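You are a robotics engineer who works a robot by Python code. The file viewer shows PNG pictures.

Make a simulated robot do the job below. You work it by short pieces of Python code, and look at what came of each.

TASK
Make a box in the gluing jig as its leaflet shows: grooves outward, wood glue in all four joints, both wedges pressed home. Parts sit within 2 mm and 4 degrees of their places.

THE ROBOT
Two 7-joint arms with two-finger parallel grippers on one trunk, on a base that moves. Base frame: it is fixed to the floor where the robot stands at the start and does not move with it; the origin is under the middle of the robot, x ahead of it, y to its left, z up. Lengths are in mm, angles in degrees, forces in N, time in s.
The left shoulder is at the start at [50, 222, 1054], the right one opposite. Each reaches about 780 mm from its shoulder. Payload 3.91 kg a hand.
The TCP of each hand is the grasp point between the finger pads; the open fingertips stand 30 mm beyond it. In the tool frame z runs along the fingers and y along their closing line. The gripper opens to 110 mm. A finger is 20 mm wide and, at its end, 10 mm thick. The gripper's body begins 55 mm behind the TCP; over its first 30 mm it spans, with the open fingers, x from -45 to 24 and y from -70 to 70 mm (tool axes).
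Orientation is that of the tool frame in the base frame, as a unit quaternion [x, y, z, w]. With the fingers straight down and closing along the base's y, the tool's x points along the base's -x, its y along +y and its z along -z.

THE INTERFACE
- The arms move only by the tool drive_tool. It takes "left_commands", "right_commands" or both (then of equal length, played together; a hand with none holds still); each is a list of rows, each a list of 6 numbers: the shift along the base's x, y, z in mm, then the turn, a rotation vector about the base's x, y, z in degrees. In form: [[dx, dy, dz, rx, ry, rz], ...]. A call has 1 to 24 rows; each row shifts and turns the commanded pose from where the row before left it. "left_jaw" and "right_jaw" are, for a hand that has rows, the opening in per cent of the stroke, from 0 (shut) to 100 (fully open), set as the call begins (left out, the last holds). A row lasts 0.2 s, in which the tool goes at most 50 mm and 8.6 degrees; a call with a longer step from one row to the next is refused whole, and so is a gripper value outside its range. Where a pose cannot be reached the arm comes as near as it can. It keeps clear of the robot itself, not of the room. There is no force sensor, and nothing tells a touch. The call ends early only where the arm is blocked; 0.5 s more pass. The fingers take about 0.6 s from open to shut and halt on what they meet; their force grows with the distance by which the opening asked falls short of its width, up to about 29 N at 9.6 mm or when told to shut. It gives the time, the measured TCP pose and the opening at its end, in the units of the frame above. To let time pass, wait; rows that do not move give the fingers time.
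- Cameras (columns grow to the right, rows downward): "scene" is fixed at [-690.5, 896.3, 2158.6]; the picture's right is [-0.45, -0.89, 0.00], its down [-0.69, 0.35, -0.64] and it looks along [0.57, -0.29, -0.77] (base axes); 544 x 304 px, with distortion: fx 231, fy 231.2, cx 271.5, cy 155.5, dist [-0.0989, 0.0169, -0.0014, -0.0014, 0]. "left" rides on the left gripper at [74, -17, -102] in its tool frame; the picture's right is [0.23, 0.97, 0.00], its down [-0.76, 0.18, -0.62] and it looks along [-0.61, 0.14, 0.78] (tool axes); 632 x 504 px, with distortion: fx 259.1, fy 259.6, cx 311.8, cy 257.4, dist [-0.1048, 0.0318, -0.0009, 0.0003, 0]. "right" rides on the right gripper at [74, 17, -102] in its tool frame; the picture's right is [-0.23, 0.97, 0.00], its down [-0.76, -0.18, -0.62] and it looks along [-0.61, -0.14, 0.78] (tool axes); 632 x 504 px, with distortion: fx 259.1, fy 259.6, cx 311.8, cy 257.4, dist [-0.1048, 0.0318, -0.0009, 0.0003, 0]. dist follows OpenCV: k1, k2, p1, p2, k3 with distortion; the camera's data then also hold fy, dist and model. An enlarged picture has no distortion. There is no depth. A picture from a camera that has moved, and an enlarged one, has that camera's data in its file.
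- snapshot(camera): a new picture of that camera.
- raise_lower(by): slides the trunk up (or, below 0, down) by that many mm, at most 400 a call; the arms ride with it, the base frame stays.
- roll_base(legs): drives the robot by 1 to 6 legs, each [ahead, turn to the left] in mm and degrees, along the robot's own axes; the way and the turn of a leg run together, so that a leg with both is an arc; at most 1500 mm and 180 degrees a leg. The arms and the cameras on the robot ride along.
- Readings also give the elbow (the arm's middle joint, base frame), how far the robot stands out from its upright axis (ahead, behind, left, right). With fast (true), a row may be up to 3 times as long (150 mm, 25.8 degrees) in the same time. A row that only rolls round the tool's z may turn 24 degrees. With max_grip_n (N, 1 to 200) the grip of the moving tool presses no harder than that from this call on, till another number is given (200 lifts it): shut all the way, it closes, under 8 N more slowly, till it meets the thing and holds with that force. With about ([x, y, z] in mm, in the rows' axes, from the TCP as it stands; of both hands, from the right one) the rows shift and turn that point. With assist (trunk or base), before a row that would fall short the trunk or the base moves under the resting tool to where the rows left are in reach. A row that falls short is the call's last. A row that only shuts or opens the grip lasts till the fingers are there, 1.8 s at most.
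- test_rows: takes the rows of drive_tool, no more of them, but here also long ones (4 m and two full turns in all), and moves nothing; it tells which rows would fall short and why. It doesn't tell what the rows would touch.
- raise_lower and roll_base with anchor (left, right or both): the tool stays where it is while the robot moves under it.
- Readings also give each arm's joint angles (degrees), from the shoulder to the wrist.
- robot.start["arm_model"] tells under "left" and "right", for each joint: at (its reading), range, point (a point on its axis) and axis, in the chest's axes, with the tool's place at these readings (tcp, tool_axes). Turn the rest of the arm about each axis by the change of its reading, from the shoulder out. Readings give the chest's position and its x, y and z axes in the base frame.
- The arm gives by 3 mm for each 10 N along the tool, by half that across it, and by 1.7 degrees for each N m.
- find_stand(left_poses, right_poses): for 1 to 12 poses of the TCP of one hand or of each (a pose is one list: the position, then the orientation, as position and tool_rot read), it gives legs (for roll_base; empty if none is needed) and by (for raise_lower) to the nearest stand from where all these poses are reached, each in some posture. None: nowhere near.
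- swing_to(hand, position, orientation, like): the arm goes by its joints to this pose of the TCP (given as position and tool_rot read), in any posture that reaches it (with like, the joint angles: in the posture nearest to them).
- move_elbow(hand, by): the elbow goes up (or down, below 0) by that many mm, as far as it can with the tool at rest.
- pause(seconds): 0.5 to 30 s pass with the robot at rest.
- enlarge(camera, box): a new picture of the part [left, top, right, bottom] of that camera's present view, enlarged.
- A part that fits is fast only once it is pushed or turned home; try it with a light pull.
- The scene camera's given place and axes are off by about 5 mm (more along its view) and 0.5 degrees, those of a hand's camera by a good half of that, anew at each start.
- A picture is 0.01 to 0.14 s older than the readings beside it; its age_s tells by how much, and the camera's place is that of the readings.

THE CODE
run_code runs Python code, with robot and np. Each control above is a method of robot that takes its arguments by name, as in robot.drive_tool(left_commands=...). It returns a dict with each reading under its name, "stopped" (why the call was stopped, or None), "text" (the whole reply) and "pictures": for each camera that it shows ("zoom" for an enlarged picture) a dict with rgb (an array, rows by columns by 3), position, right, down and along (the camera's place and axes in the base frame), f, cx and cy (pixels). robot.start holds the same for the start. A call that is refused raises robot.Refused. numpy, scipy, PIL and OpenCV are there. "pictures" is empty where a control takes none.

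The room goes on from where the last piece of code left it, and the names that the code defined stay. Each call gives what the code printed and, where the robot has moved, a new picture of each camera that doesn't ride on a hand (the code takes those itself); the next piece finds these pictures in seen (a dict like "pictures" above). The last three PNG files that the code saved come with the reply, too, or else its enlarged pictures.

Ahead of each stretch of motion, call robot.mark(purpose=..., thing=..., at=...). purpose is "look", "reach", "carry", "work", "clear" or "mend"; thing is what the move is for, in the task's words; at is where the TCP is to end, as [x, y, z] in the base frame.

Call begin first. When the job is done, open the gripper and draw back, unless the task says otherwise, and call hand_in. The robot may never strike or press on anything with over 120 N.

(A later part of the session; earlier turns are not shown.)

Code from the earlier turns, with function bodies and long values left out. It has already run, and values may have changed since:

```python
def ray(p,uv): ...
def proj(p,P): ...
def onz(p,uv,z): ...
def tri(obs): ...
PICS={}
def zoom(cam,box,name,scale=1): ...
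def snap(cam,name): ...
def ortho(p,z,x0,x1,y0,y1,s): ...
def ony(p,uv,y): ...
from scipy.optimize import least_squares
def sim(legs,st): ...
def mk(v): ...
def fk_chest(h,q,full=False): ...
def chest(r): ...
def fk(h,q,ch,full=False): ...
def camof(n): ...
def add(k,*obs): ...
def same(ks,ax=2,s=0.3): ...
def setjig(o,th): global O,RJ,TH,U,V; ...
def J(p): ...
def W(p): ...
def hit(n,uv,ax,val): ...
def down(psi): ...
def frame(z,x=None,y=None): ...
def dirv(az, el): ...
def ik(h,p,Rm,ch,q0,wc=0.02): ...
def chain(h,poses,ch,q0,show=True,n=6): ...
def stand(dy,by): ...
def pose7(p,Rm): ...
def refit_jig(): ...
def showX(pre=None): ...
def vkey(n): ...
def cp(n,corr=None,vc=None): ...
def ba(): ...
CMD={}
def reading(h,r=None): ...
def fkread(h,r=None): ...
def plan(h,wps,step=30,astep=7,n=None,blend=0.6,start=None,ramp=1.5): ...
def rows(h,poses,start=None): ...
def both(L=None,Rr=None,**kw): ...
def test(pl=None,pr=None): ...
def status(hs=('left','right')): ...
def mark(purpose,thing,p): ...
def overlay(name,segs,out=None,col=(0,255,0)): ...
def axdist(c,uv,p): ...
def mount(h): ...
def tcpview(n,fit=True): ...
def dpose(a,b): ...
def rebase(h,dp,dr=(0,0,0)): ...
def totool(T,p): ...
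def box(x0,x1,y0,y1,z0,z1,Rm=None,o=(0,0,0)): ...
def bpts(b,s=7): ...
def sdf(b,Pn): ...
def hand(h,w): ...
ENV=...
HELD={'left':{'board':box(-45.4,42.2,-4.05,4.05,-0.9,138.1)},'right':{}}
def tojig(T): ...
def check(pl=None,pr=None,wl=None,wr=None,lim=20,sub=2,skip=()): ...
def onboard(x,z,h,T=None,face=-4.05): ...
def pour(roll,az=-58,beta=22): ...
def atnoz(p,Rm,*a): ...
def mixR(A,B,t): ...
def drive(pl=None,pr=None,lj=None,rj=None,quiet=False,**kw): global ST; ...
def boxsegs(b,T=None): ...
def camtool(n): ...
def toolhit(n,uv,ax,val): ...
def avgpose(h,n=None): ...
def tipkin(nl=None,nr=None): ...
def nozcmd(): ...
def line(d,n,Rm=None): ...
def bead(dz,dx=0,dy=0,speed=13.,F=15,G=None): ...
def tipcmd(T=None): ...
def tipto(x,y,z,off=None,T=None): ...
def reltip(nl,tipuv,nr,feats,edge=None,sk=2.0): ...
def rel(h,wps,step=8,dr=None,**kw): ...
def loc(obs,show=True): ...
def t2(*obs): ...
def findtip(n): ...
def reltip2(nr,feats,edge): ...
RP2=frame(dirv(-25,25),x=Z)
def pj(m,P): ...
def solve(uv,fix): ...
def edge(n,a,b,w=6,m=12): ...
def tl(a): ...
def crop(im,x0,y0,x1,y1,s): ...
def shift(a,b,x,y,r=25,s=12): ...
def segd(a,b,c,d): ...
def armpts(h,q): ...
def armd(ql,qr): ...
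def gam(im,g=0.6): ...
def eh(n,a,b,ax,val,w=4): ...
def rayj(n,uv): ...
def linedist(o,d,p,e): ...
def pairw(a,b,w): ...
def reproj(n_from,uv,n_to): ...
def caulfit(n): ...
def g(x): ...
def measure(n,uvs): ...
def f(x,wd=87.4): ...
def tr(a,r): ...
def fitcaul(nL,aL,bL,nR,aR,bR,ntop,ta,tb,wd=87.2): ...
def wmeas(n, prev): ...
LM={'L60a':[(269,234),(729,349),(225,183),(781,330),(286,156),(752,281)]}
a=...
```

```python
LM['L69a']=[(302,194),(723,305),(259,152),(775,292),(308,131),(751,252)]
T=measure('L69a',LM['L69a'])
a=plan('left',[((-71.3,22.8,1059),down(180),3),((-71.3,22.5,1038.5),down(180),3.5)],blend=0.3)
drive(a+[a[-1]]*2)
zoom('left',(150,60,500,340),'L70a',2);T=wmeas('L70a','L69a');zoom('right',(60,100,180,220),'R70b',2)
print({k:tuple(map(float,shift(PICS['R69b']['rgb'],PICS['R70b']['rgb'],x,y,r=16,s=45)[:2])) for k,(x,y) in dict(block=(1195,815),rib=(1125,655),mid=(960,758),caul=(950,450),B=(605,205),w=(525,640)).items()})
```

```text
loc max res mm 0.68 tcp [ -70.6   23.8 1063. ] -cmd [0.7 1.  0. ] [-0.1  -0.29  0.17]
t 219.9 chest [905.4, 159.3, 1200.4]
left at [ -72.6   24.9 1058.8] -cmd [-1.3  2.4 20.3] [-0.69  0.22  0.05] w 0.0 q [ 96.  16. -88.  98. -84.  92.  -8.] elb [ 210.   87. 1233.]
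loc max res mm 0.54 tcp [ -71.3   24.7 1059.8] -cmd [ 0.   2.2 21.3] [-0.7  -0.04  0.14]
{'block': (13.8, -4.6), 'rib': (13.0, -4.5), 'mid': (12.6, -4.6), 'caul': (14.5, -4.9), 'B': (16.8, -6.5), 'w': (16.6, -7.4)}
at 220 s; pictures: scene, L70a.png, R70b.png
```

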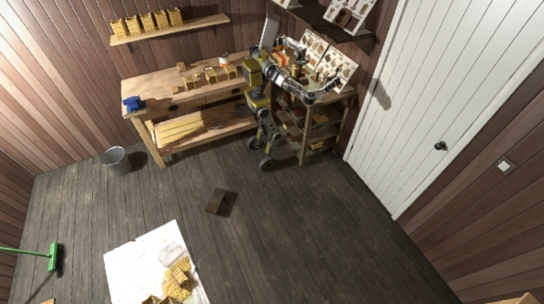

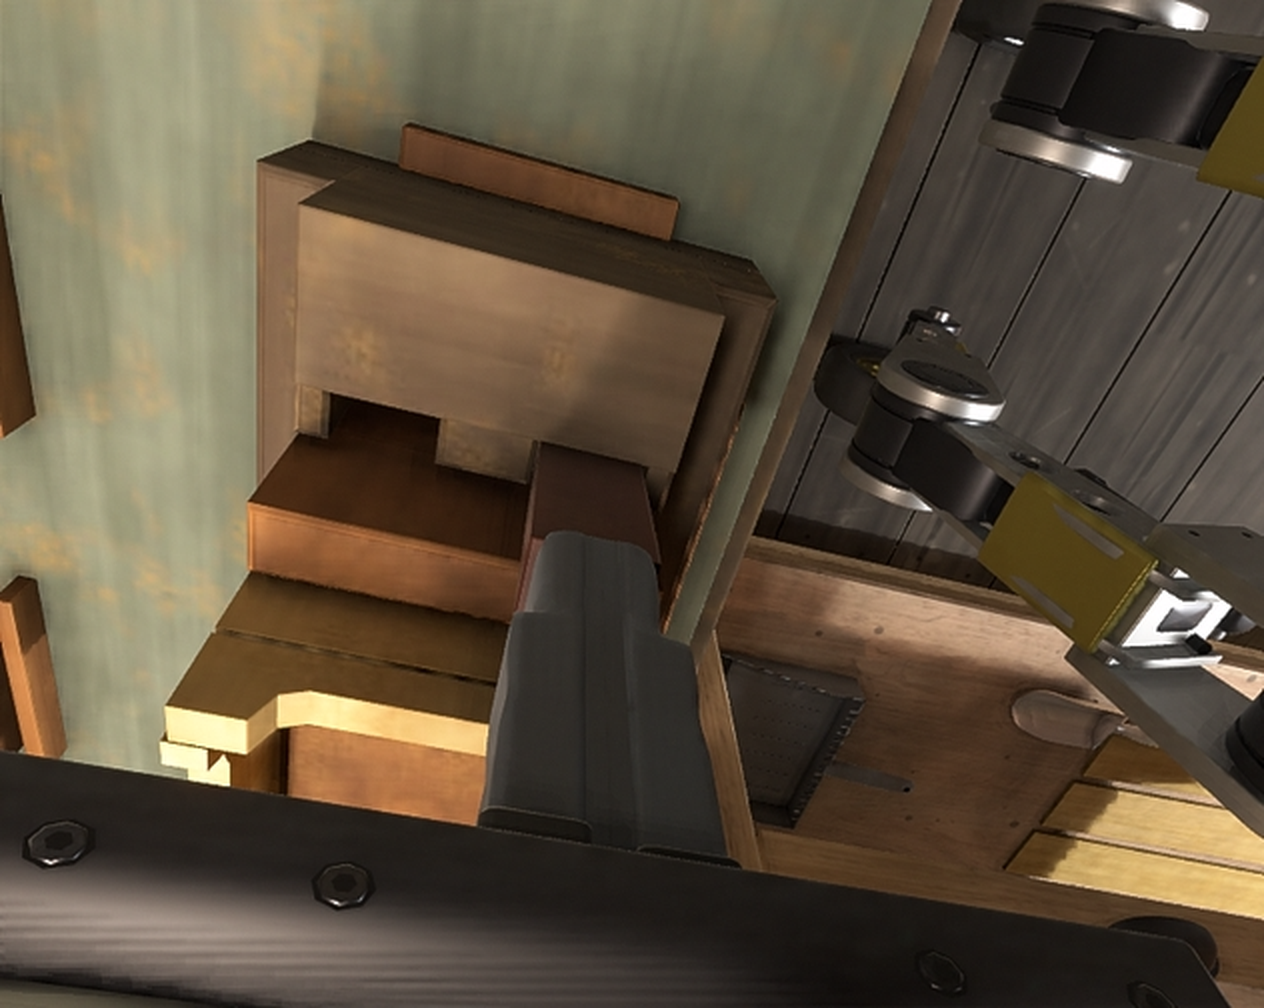

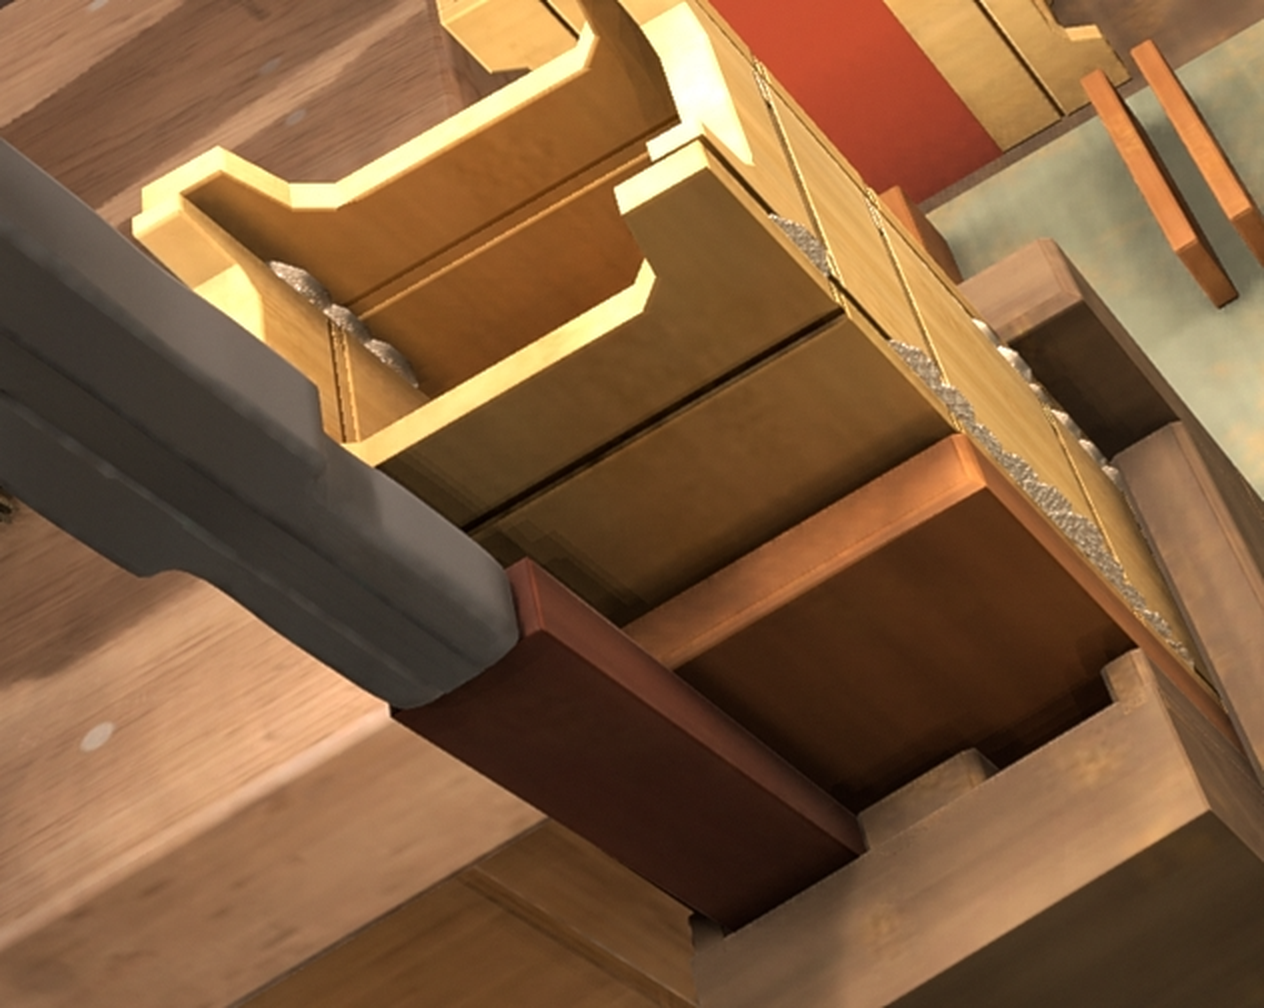

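```python
a=plan('left',[((-71.1,22.3,1031.0),down(180))],step=2)
drive(a+[a[-1]]*3)
zoom('left',(150,60,500,340),'L71a',2);T=wmeas('L71a','L70a');zoom('right',(60,100,180,220),'R71b',2)
print({k:tuple(map(float,shift(PICS['R70b']['rgb'],PICS['R71b']['rgb'],x,y,r=16,s=35)[:2])) for k,(x,y) in dict(block=(1208,810),rib=(1138,650),mid=(972,753),caul=(964,445),B=(622,199),w=(541,633)).items()})
```

```text
!! stopped in row 7 (left hand): the arm was blocked; the commanded pose is now the measured one [('stopped in row 7 (left hand)', 'the arm was blocked; the commanded pose is now the measured one')]
t 221.6 chest [905.7, 157.2, 1198.4]
left at [ -73.    23.1 1059.9] -cmd [-1.9  0.8 28.9] [-1.04  0.21  0.05] w 0.0 q [ 98.  16. -89.  98. -83.  92.  -8.] elb [ 207.   84. 1240.]
loc max res mm 0.52 tcp [ -72.6   22.5 1060.3] -cmd [-1.5  0.2 29.3] [-1.06  0.05  0.14]
{'block': (-7.1, 3.4), 'rib': (-6.4, 3.2), 'mid': (-5.6, 3.4), 'caul': (-6.9, 4.1), 'B': (-7.6, 5.1), 'w': (-35.4, -23.4)}
at 222 s; pictures: scene, L71a.png, R71b.png
```

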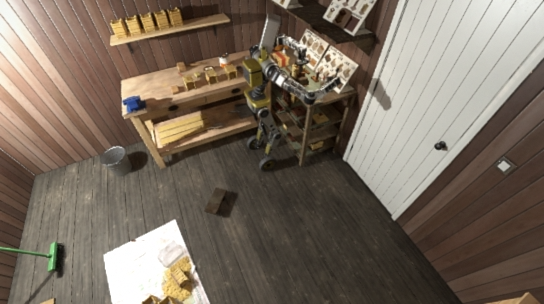

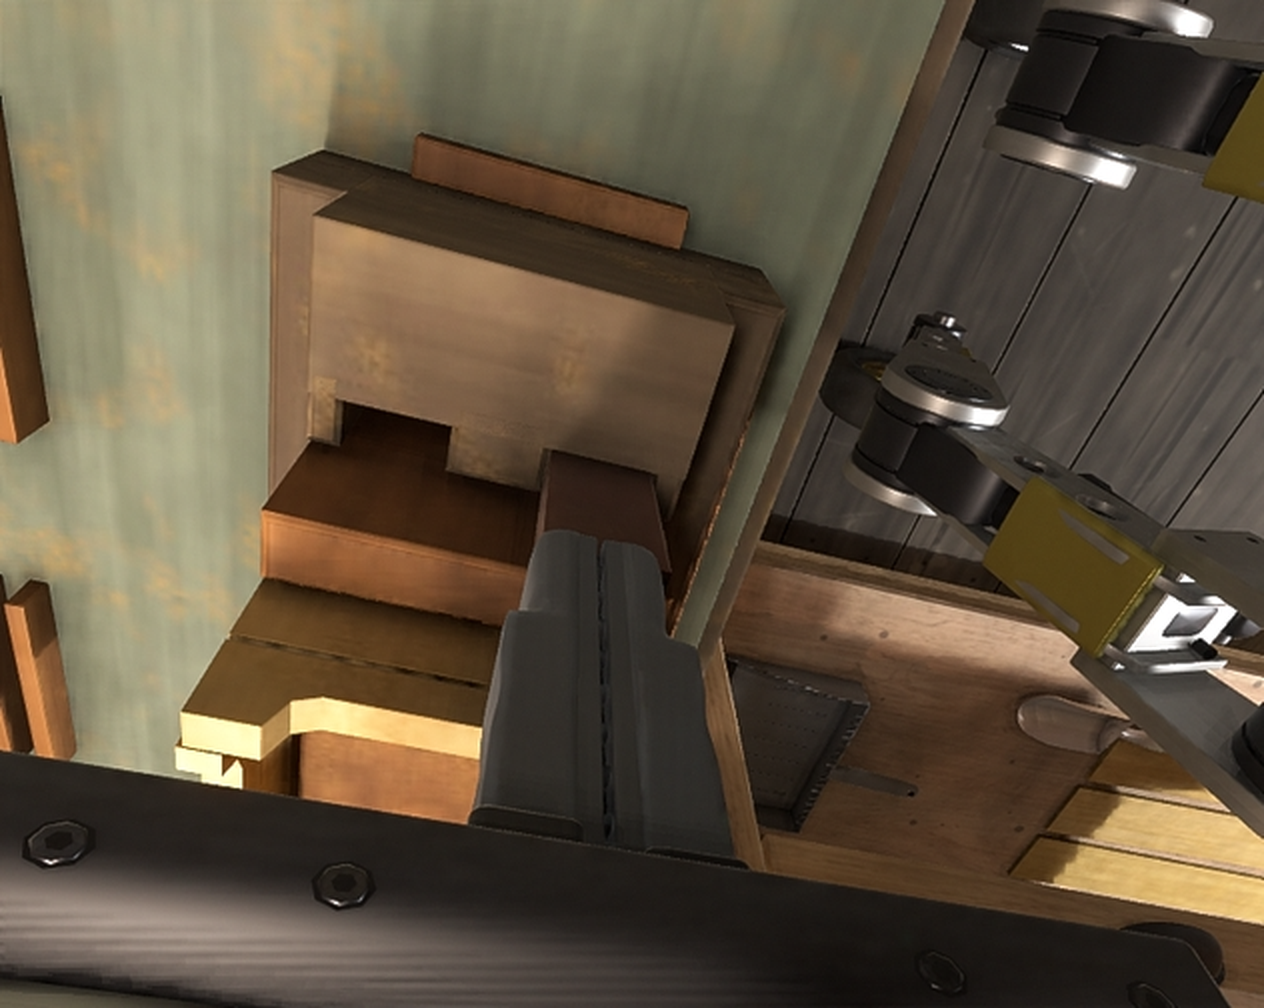

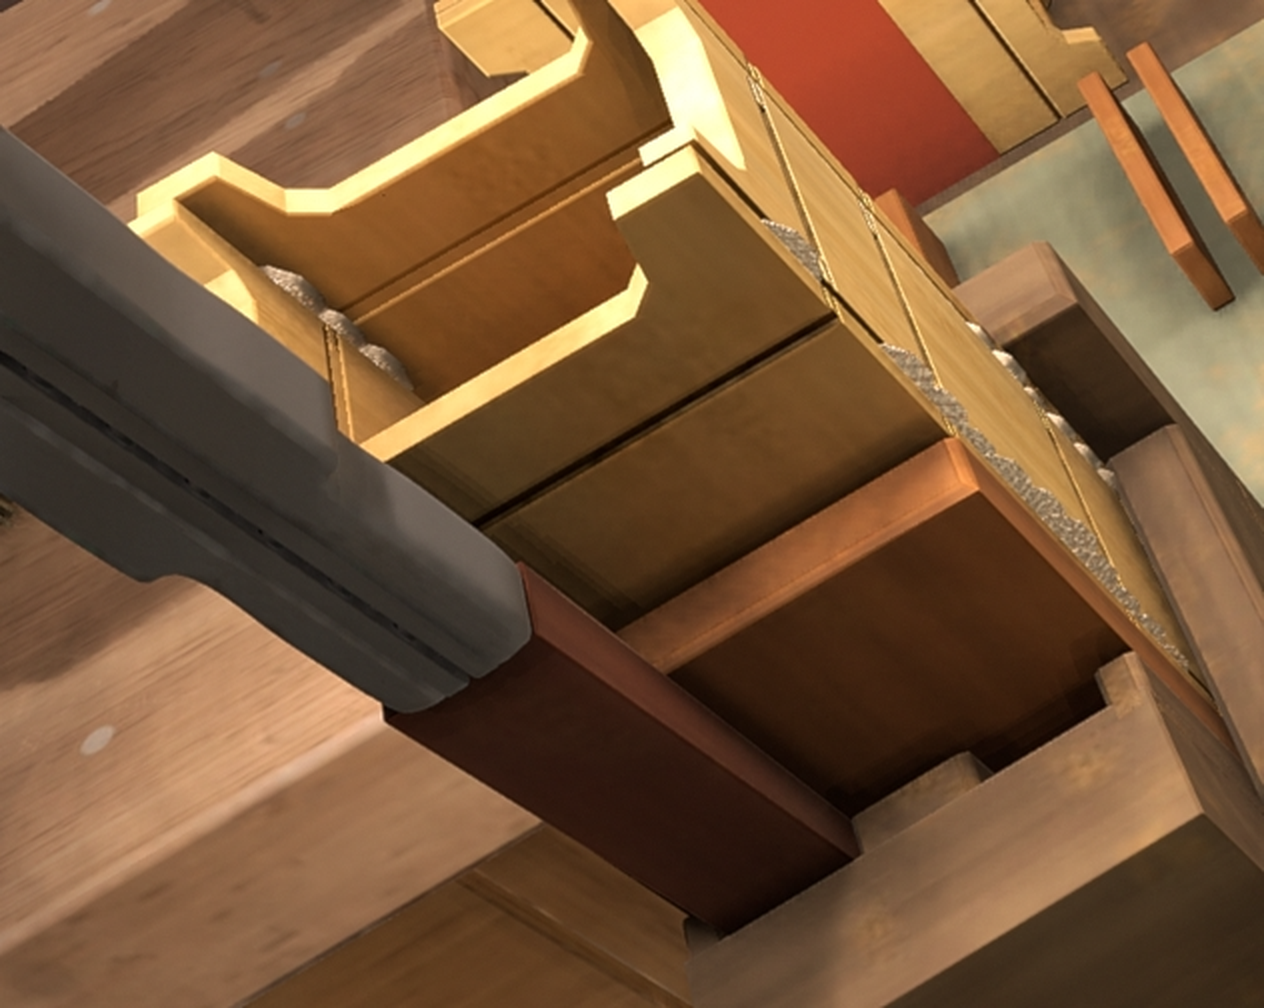

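```python
CMD['left']=reading('left')
print(tojig(CMD['left'])[0])
ENV['w2']=box(-79.8,-61,12,36,923,1028)
pr=plan('right',[((-240,-155,1105),mixR(RP2,down(0),.5)),((-140,-165,1092),mixR(RP2,down(0),.9)),((-100,-165.5,1062),down(0)),((-98.5,-165,1042),down(0),12)],step=26,astep=6)
pl=plan('left',[((-72,24,1098),down(180),30),((-20,55,1125),down(180),40),((150,110,1130),down(180),45)],blend=0.5)
print(len(pl),len(pr))
pr=[CMD['right']]*0+pr
pl2=pl+[pl[-1]]*(len(pr)-len(pl))
check(pl2,pr,wl=110,wr=37,lim=40);test(pl2,pr)
for p,_ in pl: print(J(p).round(0),end=' ')
print()
for p,_ in pr: print(J(p).round(0),end=' ')
```

```text
[ -72.9841172    23.08677332 1059.9       ]
9 16
clearance [((14.9, 1.5), ('L:tip-1', 'B')), ((16.3, 16.0), ('R:tip+1', 'w1')), ((16.3, 16.0), ('R:tip-1', 'w1')), ((17.4, 0.5), ('L:fin-1', 'B')), ((23.1, 1.5), ('L:tip-1', 'Nb')), ((25.6, 0.5), ('L:fin-1', 'Nb')), ((28.9, 0.5), ('L:tip-1', 'caul')), ((33.5, 10.0), ('R:tip-1', 'bottle')), ((35.3, 10.0), ('R:tip+1', 'bottle')), ((37.4, 0.5), ('L:tip-1', 'core')), ((37.6, 16.0), ('R:fin+1', 'w1')), ((37.6, 16.0), ('R:fin-1', 'w1')), ((38.1, 0.5), ('L:fin+1', 'B')), ((38.1, 0.5), ('L:tip+1', 'B'))]
16 rows: every row is in reach
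[ -73.   23. 1069.] [ -68.   27. 1092.] [ -46.   39. 1111.] [ -15.   55. 1123.] [  22.   69. 1126.] [  61.   81. 1127.] [ 101.   94. 1129.] [ 137.  106. 1130.] [ 150.  110. 1130.] 
[-330. -127. 1077.] [-315. -131. 1081.] [-299. -136. 1086.] [-283. -141. 1091.] [-267. -146. 1096.] [-251. -151. 1101.] [-234. -155. 1103.] [-213. -158. 1102.] [-193. -160. 1099.] [-172. -162. 1096.] [-151. -164. 1093.] [-130. -165. 1084.] [-112. -165. 1070.] [-101. -165. 1057.] [ -99. -165. 1046.] [ -99. -165. 1042.]
at 222 s; pictures: scene
```

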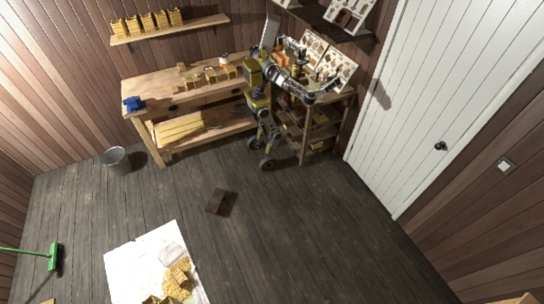

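```python
mark('reach','wedge',(-98,-165,1002))
drive(pl2,pr,lj=100,rj=34,max_grip_n=200)
zoom('right',(132,60,482,340),'R72a',2);zoom('right',(272,150,372,250),'R72b',2)
```

```text
t 225.2 chest [905.4, 156.0, 1201.4]
left at [ 149.7  110.4 1129.4] -cmd [-0.3  0.4 -0.6] [ 0.12 -0.23 -0.06] w 109.5 q [103.  63. -77. 129. -70. 105. -21.] elb [ 401.  231. 1239.]
right at [ -96.7 -165.3 1040.7] -cmd [ 1.8 -0.3 -1.3] [-0.01  0.34 -0.29] w 37.7 q [ 92.  -6. -86.  30. -93.  94. -54.] elb [-248.   82. 1212.]
at 225 s; pictures: scene, R72a.png, R72b.png
```

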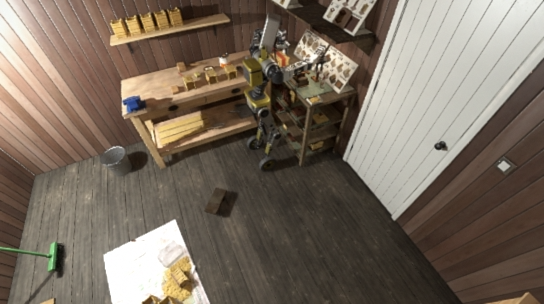

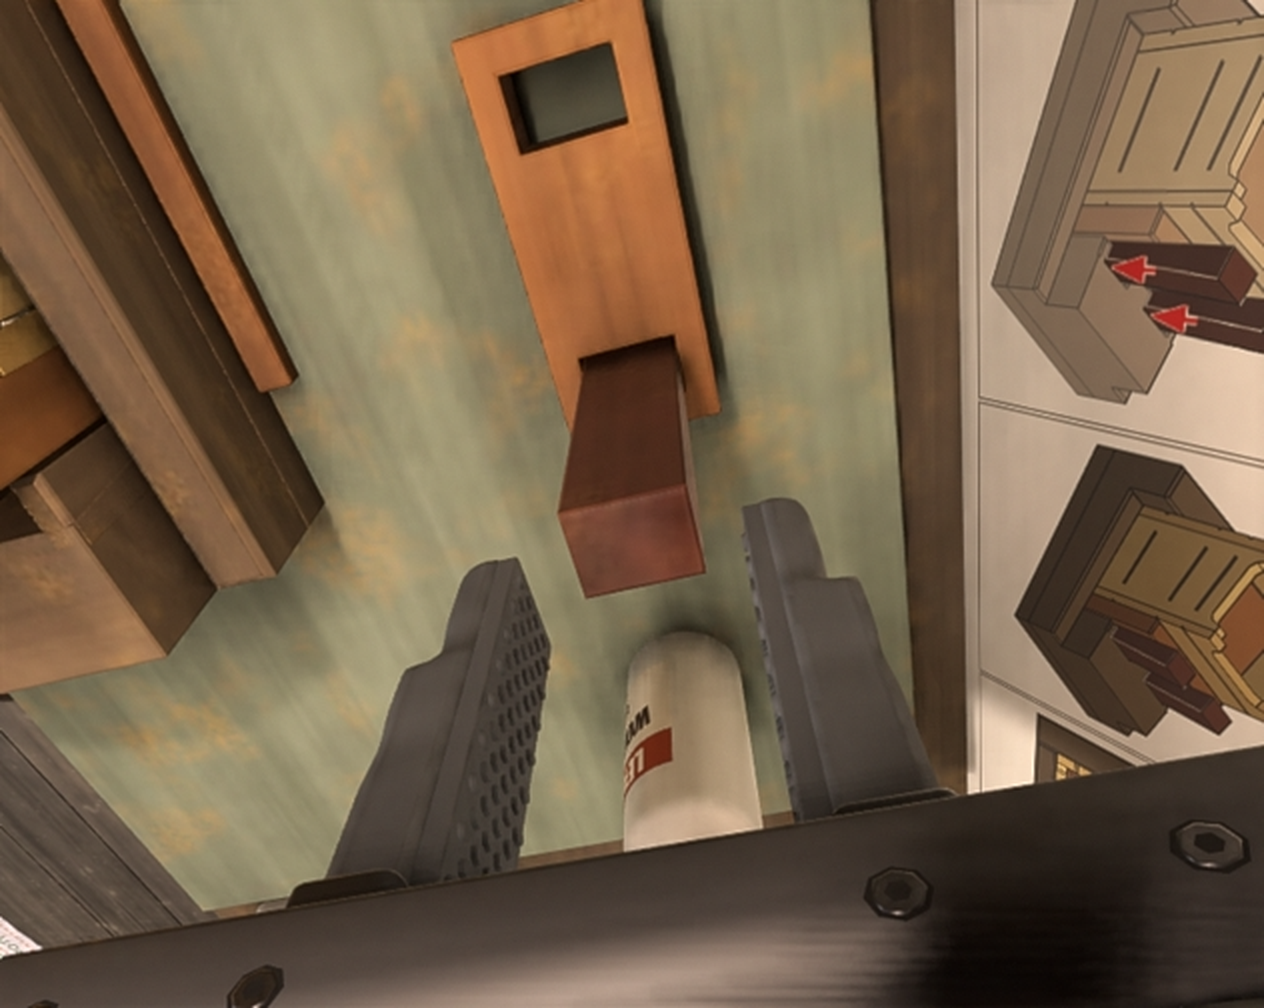

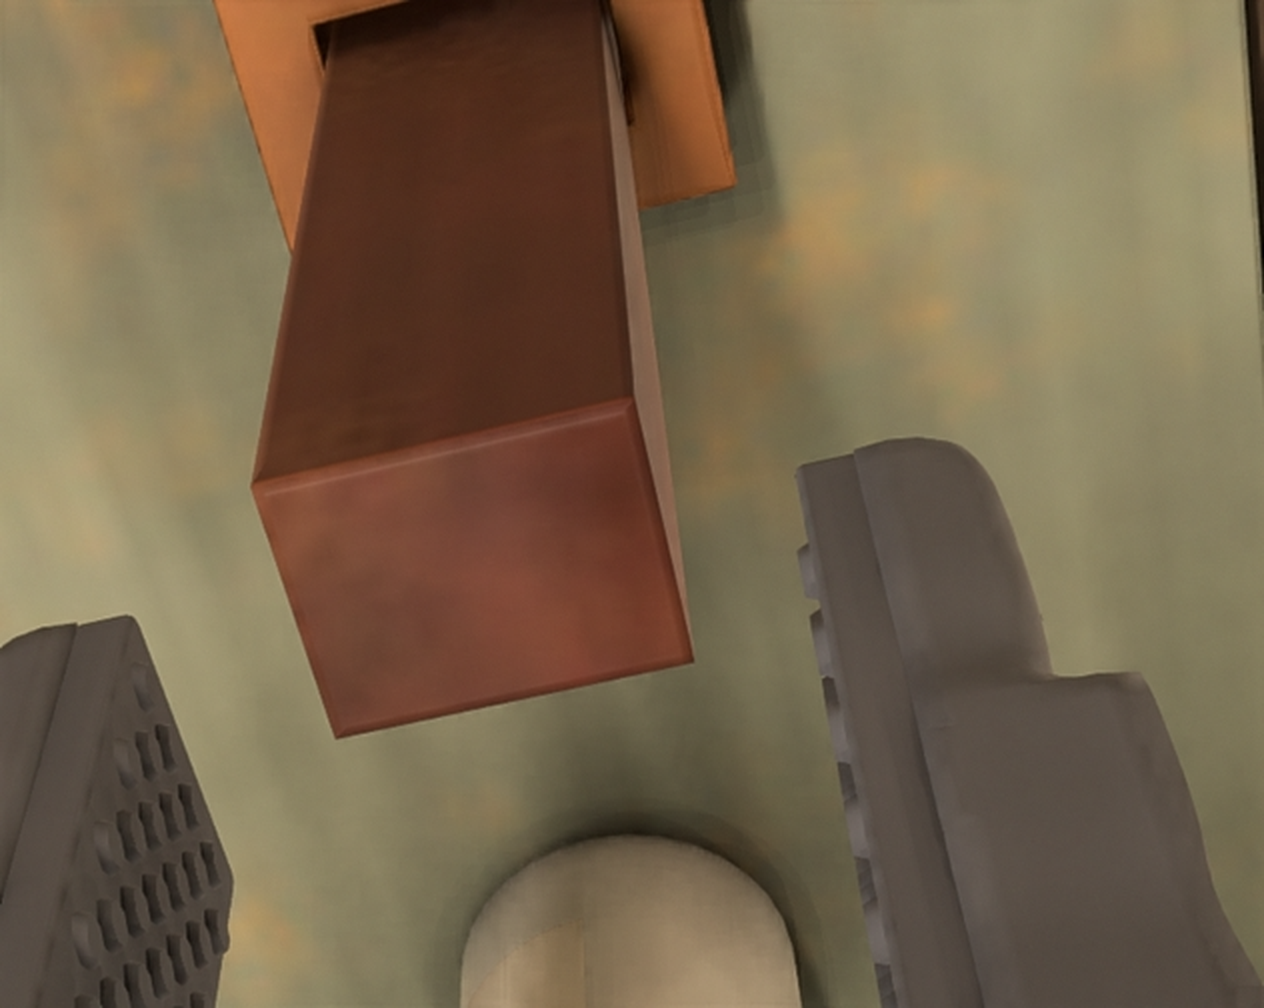

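```python
T=loc([('R72b','w1top_f+',(252,485)),('R72b','w1top_b+',(633,396)),('R72b','w1top_f-',(336,738)),('R72b','w1top_b-',(694,661)),('R72a',(-110.4,-61.4,894),(324,502)),('R72a',(-110.4,-61.4,939.3),(277,575)),('R72a',(-110.5,-44.4,970.4),(166,657)),('R72a',(-37.1,-177.0,912),(628,123)),('R72a',(-36.9,-151.7,912),(521,154)),('R72a',(-22.1,-177,912),(611,41))])
print(np.round(T[1],3))
print('tool',[toolhit('R72b',u,2,T[0][2]-997.4).round(1) for u in [(252,485),(633,396),(336,738),(694,661)]])
print('finger tips',[toolhit('R72b',u,0,10).round(1) for u in [(133,616),(797,467)]])
```

```text
loc max res mm 0.61 tcp [ -95.1 -165.  1040.3] -cmd [ 3.4  0.  -1.7] [-0.26  0.1   0.11]
[[ 1.     0.002 -0.002]
 [ 0.002 -1.    -0.005]
 [-0.002  0.005 -1.   ]]
tool [array([  9.9, -12.5,  42.9]), array([10. , 11.4, 42.9]), array([ -8.6, -12.5,  42.9]), array([-8.4, 11.4, 42.9])]
finger tips [array([ 10. , -18.3,  28.5]), array([10. , 20.1, 28.8])]
at 225 s; pictures: none, as the robot has not moved
```

```python
pr=rel('right',[(-2.4,0.9,-14),(-2.4,0.9,-38.5)],step=12,blend=0.4)
drive(None,pr,quiet=True)
drive(None,[CMD['right']],rj=0,max_grip_n=200)
zoom('right',(132,60,482,340),'R73a',2)
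```

```text
t 227.0 chest [905.5, 156.0, 1201.4]
right at [ -96.6 -165.3 1002.3] -cmd [ 4.3 -1.2 -1.2] [-0.    0.23 -0.29] w 23.3 q [ 88.  -5. -87.  31. -94.  90. -53.] elb [-253.   81. 1193.]
at 227 s; pictures: scene, R73a.png
```

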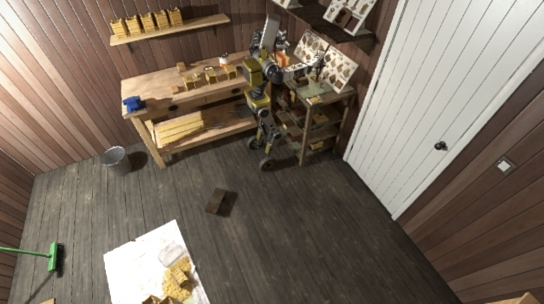

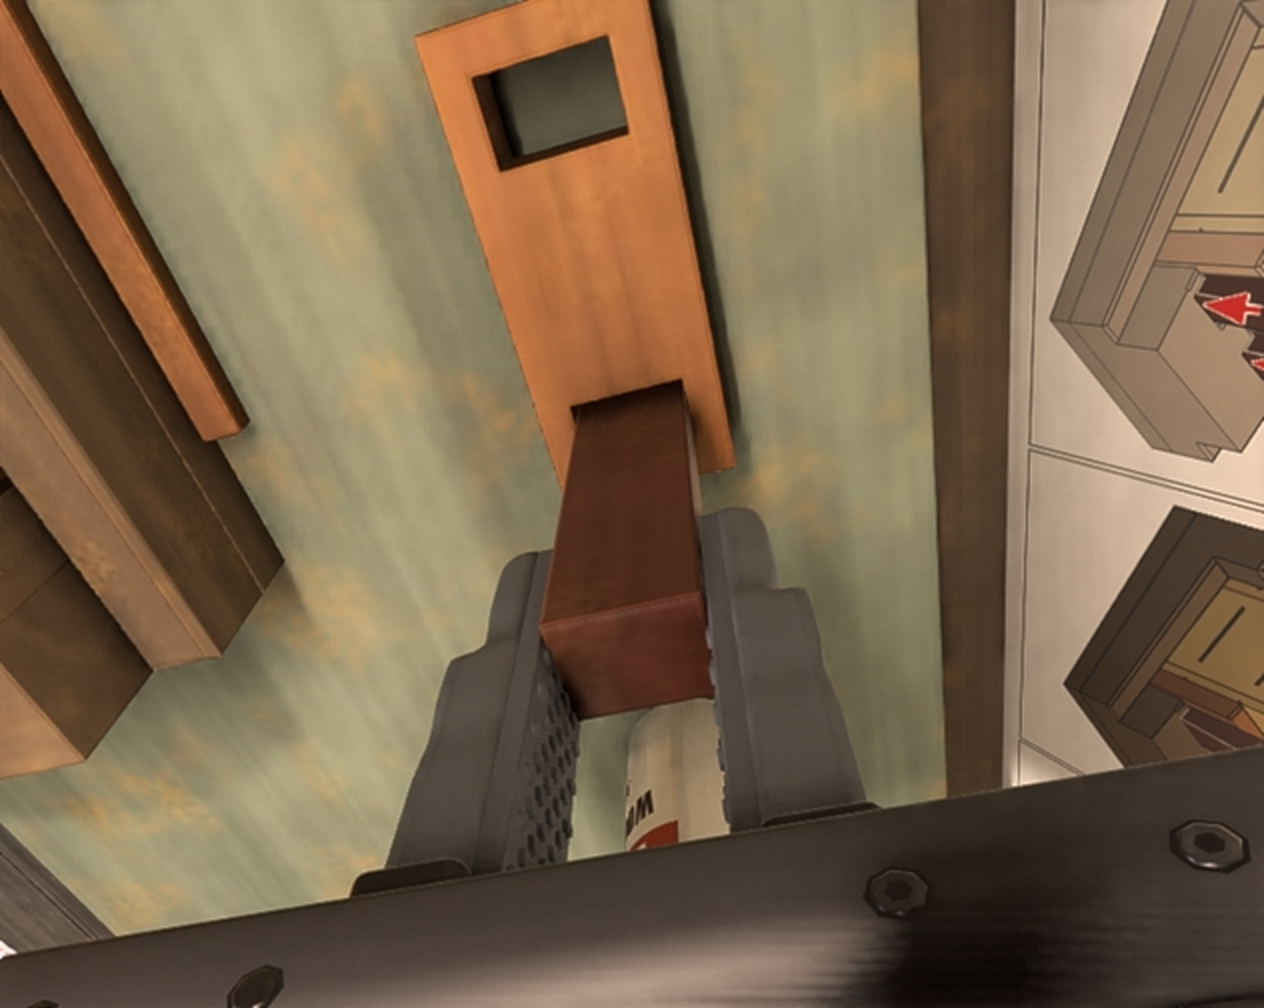

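```python
print([toolhit('R73a',u,2,4.6).round(1) for u in [(541,623),(703,590),(580,719),(714,696)]])
ENV.pop('w1',None)
HELD['right']={'wedge':box(-6,12.5,-12,12,4,108.5)}
p0=tojig(CMD['right'])[0]
pr=plan('right',[(p0+[0.3,0,32],down(0),14),((-96,-135,1078),down(0),28),((-86,-80,1099),down(0),28),((-83,-35,1098),down(0),24),((-81.5,-23.8,1090),down(0),12)],blend=0.5)
check(None,pr,lim=15,skip=('whold','mat','shelf'));test(None,pr)
mark('carry','wedge',(-74,-23.8,1033))
drive(None,pr)
zoom('right',(132,60,482,340),'R74a',2);zoom('right',(262,140,362,240),'R74b',2)
```

```text
[array([ 10.6, -11.5,   4.6]), array([10.5, 12.7,  4.6]), array([ -8.1, -11.1,   4.6]), array([-8.6, 10.6,  4.6])]
clearance [((7.8, 11.0), ('R:wedge', 'caul')), ((11.5, 11.0), ('R:wedge', 'wblock'))]
11 rows: every row is in reach
t 229.7 chest [905.6, 155.9, 1201.4]
right at [ -79.4  -25.6 1087.7] -cmd [ 2.1 -1.8 -2.3] [-0.    0.23 -0.29] w 23.3 q [ 94.  12. -82.  84. -87. 100. -17.] elb [-343.   82. 1228.]
at 230 s; pictures: scene, R74a.png, R74b.png
```

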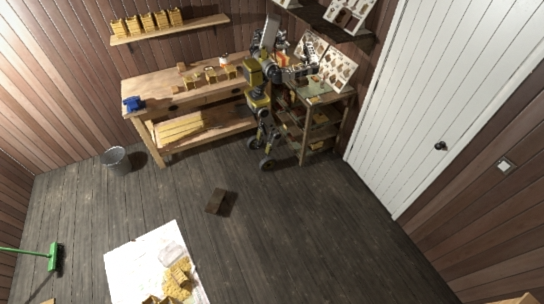

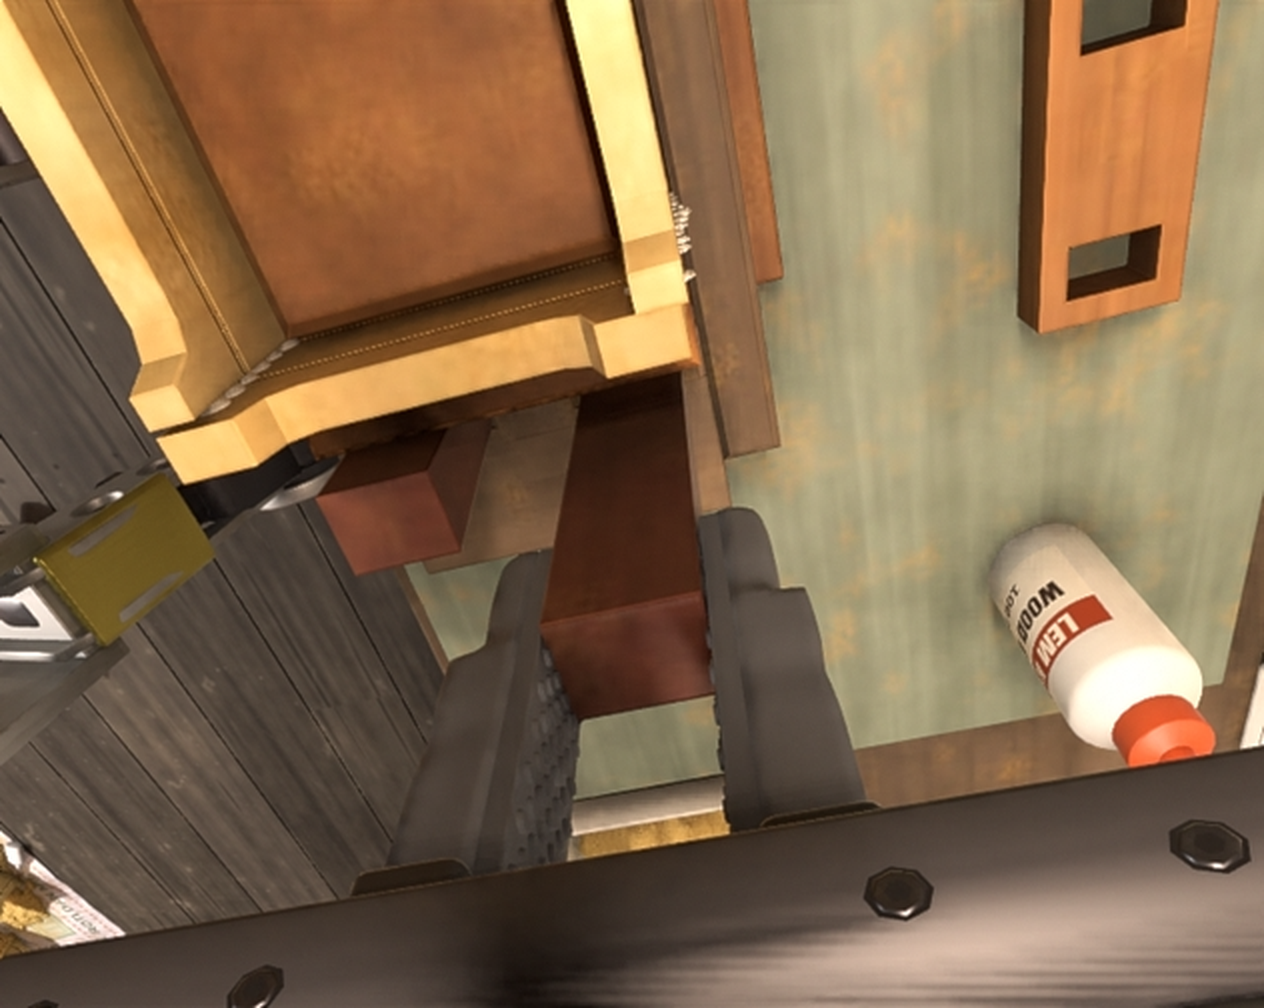

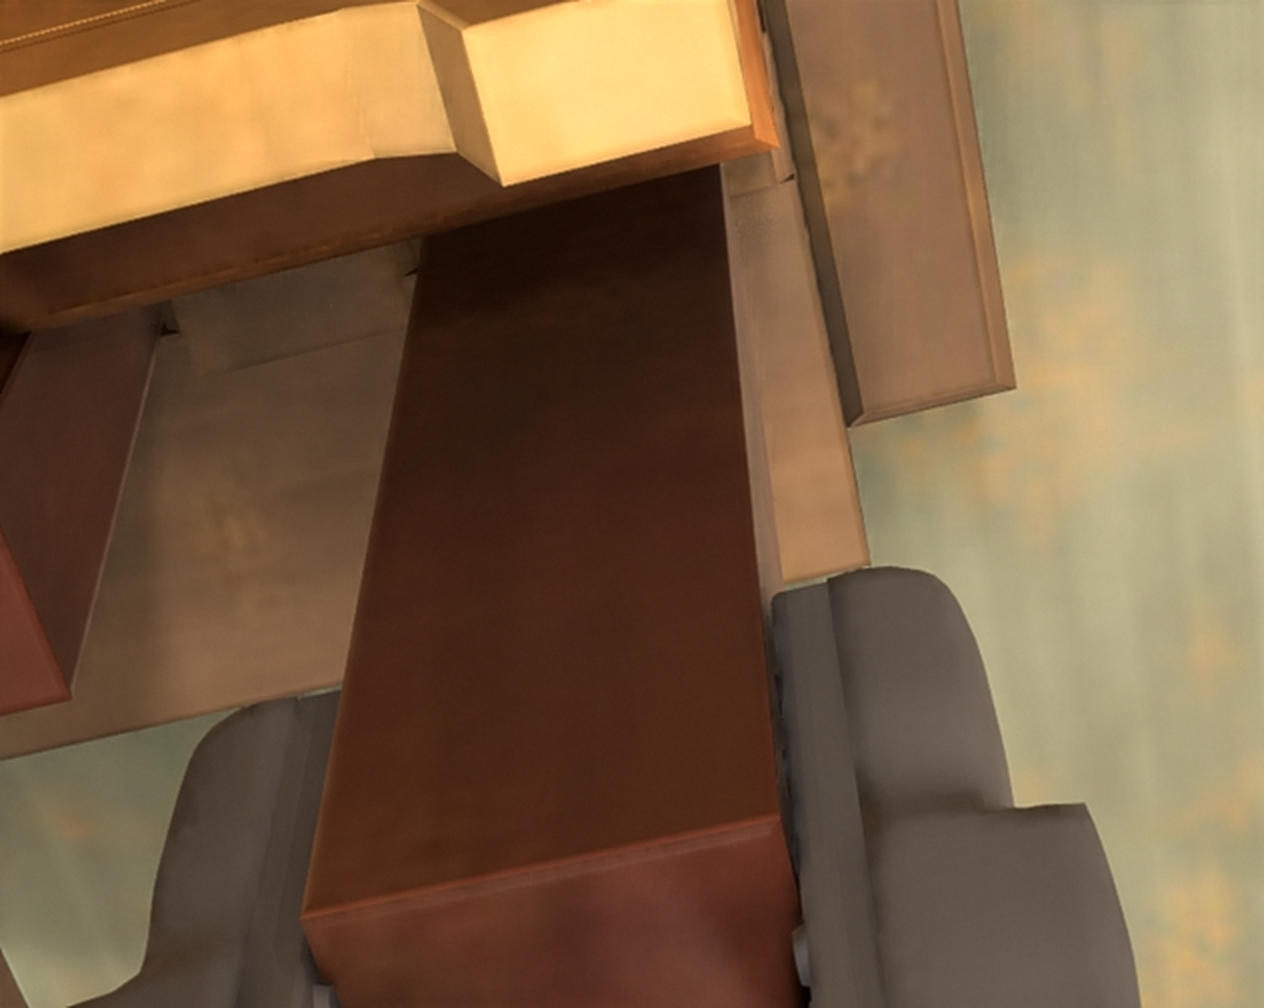

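```python
zoom('right',(100,0,420,260),'R74c',2)
T=loc([('R74b','wb_b-',(871,566)),('R74a','wb_f-',(428,573)),('R74b',(-109.4,-61.4,939.3),(1016,388)),('R74b',(-73.9,-44.3,970.4),(794,181)),('R74b',(-73.9,10.8,970.4),(180,334)),('R74b',(-73.9,-10.8,970.4),(405,276)),('R74a',(-45.1,44.0,1051.5),(184,484)),('R74b',(-45.1,-43.4,1051.5),(752,124))])
print(np.round(T[1],3))
n='R74b';c=camtool(n);o=c['position']
e1=edge(n,(418,270),(312,870),w=5,m=24);e2=edge(n,(722,200),(772,760),w=5,m=24);print(e1,e2)
def g(x):
    e=np.array([x[2],x[3],1.]);e/=np.linalg.norm(e)
    return [linedist(o,ray(c,uv),np.array([x[0],x[1]+s*11.9,42.]),e) for ee,s in ((e1,-1),(e2,1)) for uv in ee[:2]]
s=least_squares(g,[10,0,0,0]);print('x42,y,dx,dy',s.x.round(4))
tip=np.array([s.x[0]+66.5*s.x[2],s.x[1]+66.5*s.x[3],108.5]);print('tip flat edge',tip.round(1),(T[0]+T[1]@tip).round(1))
for u in [(302,917),(778,815)]: print(toolhit(n,u,2,4.8).round(1))
print('wedge2 top',[hit('R74a',u,2,1027.3).tolist() for u in [(314,498),(428,471),(356,575),(460,550)]])
```

```text
loc max res mm 0.58 tcp [ -78.   -26.4 1087.3] -cmd [ 3.5 -2.6 -2.7] [-0.04  0.07 -0.16]
[[ 1.    -0.003 -0.001]
 [-0.003 -1.    -0.001]
 [-0.001  0.001 -1.   ]]
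(array([417.41907505, 269.89736993]), array([308.0395904 , 869.30032764]), np.float64(0.18974390533910604)) (array([722.73586448, 199.93429781]), array([774.95102661, 759.73651548]), np.float64(0.19441801363675554))
x42,y,dx,dy [11.7341  0.6357  0.003  -0.0007]
tip flat edge [ 11.9   0.6 108.5] [-66.2 -27.1 978.7]
[ 10.  -11.9   4.8]
[10.2 12.3  4.8]
wedge2 top [[-60.8, 36.3, 1027.3], [-60.9, 11.9, 1027.3], [-78.9, 35.9, 1027.3], [-78.6, 12.2, 1027.3]]
at 230 s; pictures: R74c.png
```

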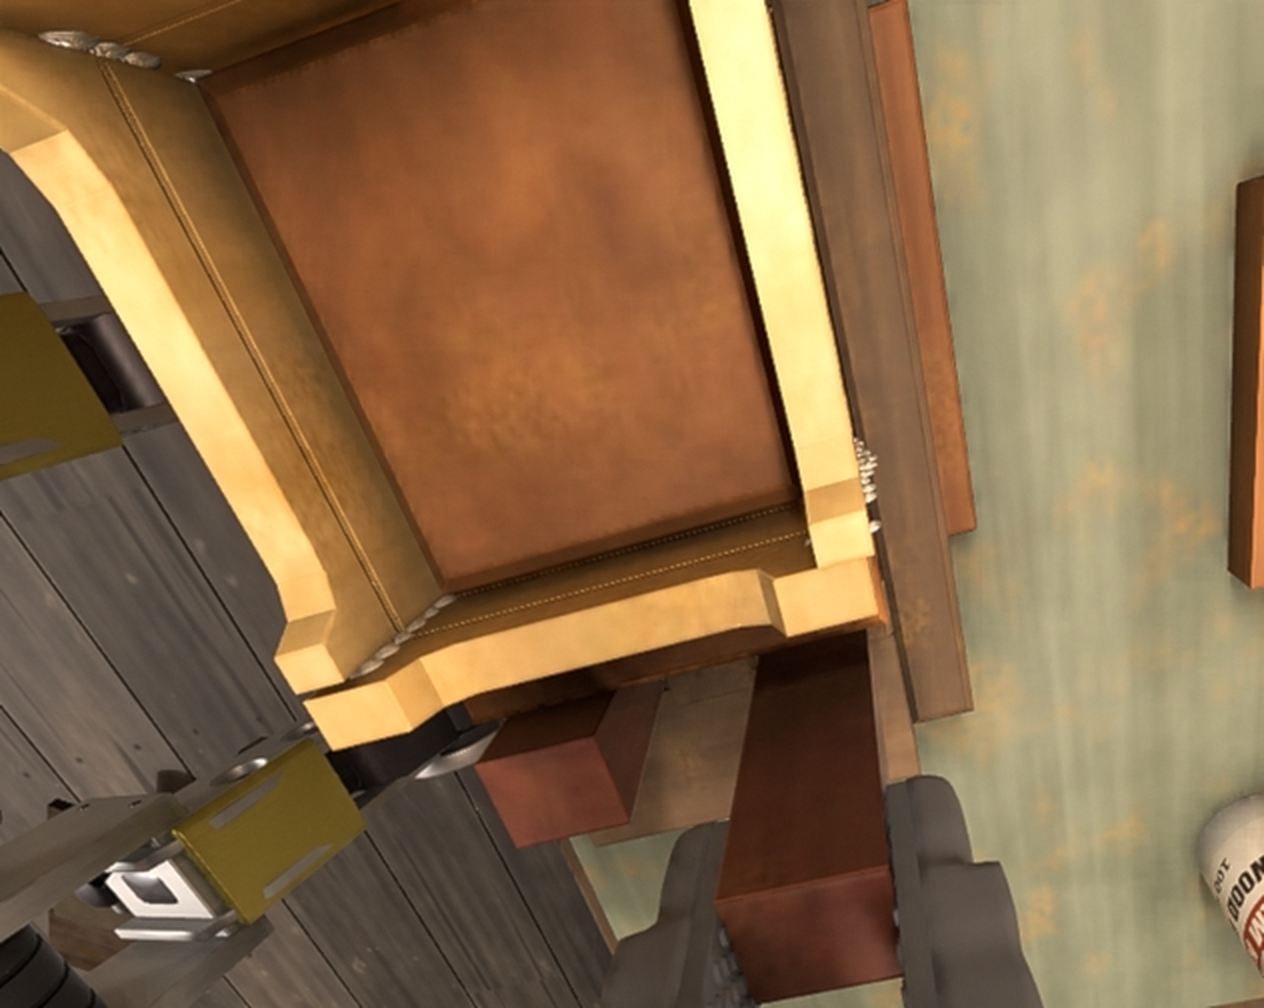

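```python
pr=rel('right',[(5.6,3.0,-3),(5.8,3.0,-18)],step=5,blend=0.3)
drive(None,pr)
zoom('right',(132,60,482,340),'R75a',2);zoom('right',(262,140,362,240),'R75b',2)
```

```text
t 231.1 chest [905.3, 156.0, 1201.4]
right at [ -74.1  -22.3 1070.6] -cmd [ 1.6 -1.5 -1.4] [-0.35  0.45 -0.29] w 23.3 q [ 93.  12. -83.  85. -88.  98. -16.] elb [-338.   79. 1218.]
at 231 s; pictures: scene, R75a.png, R75b.png
```

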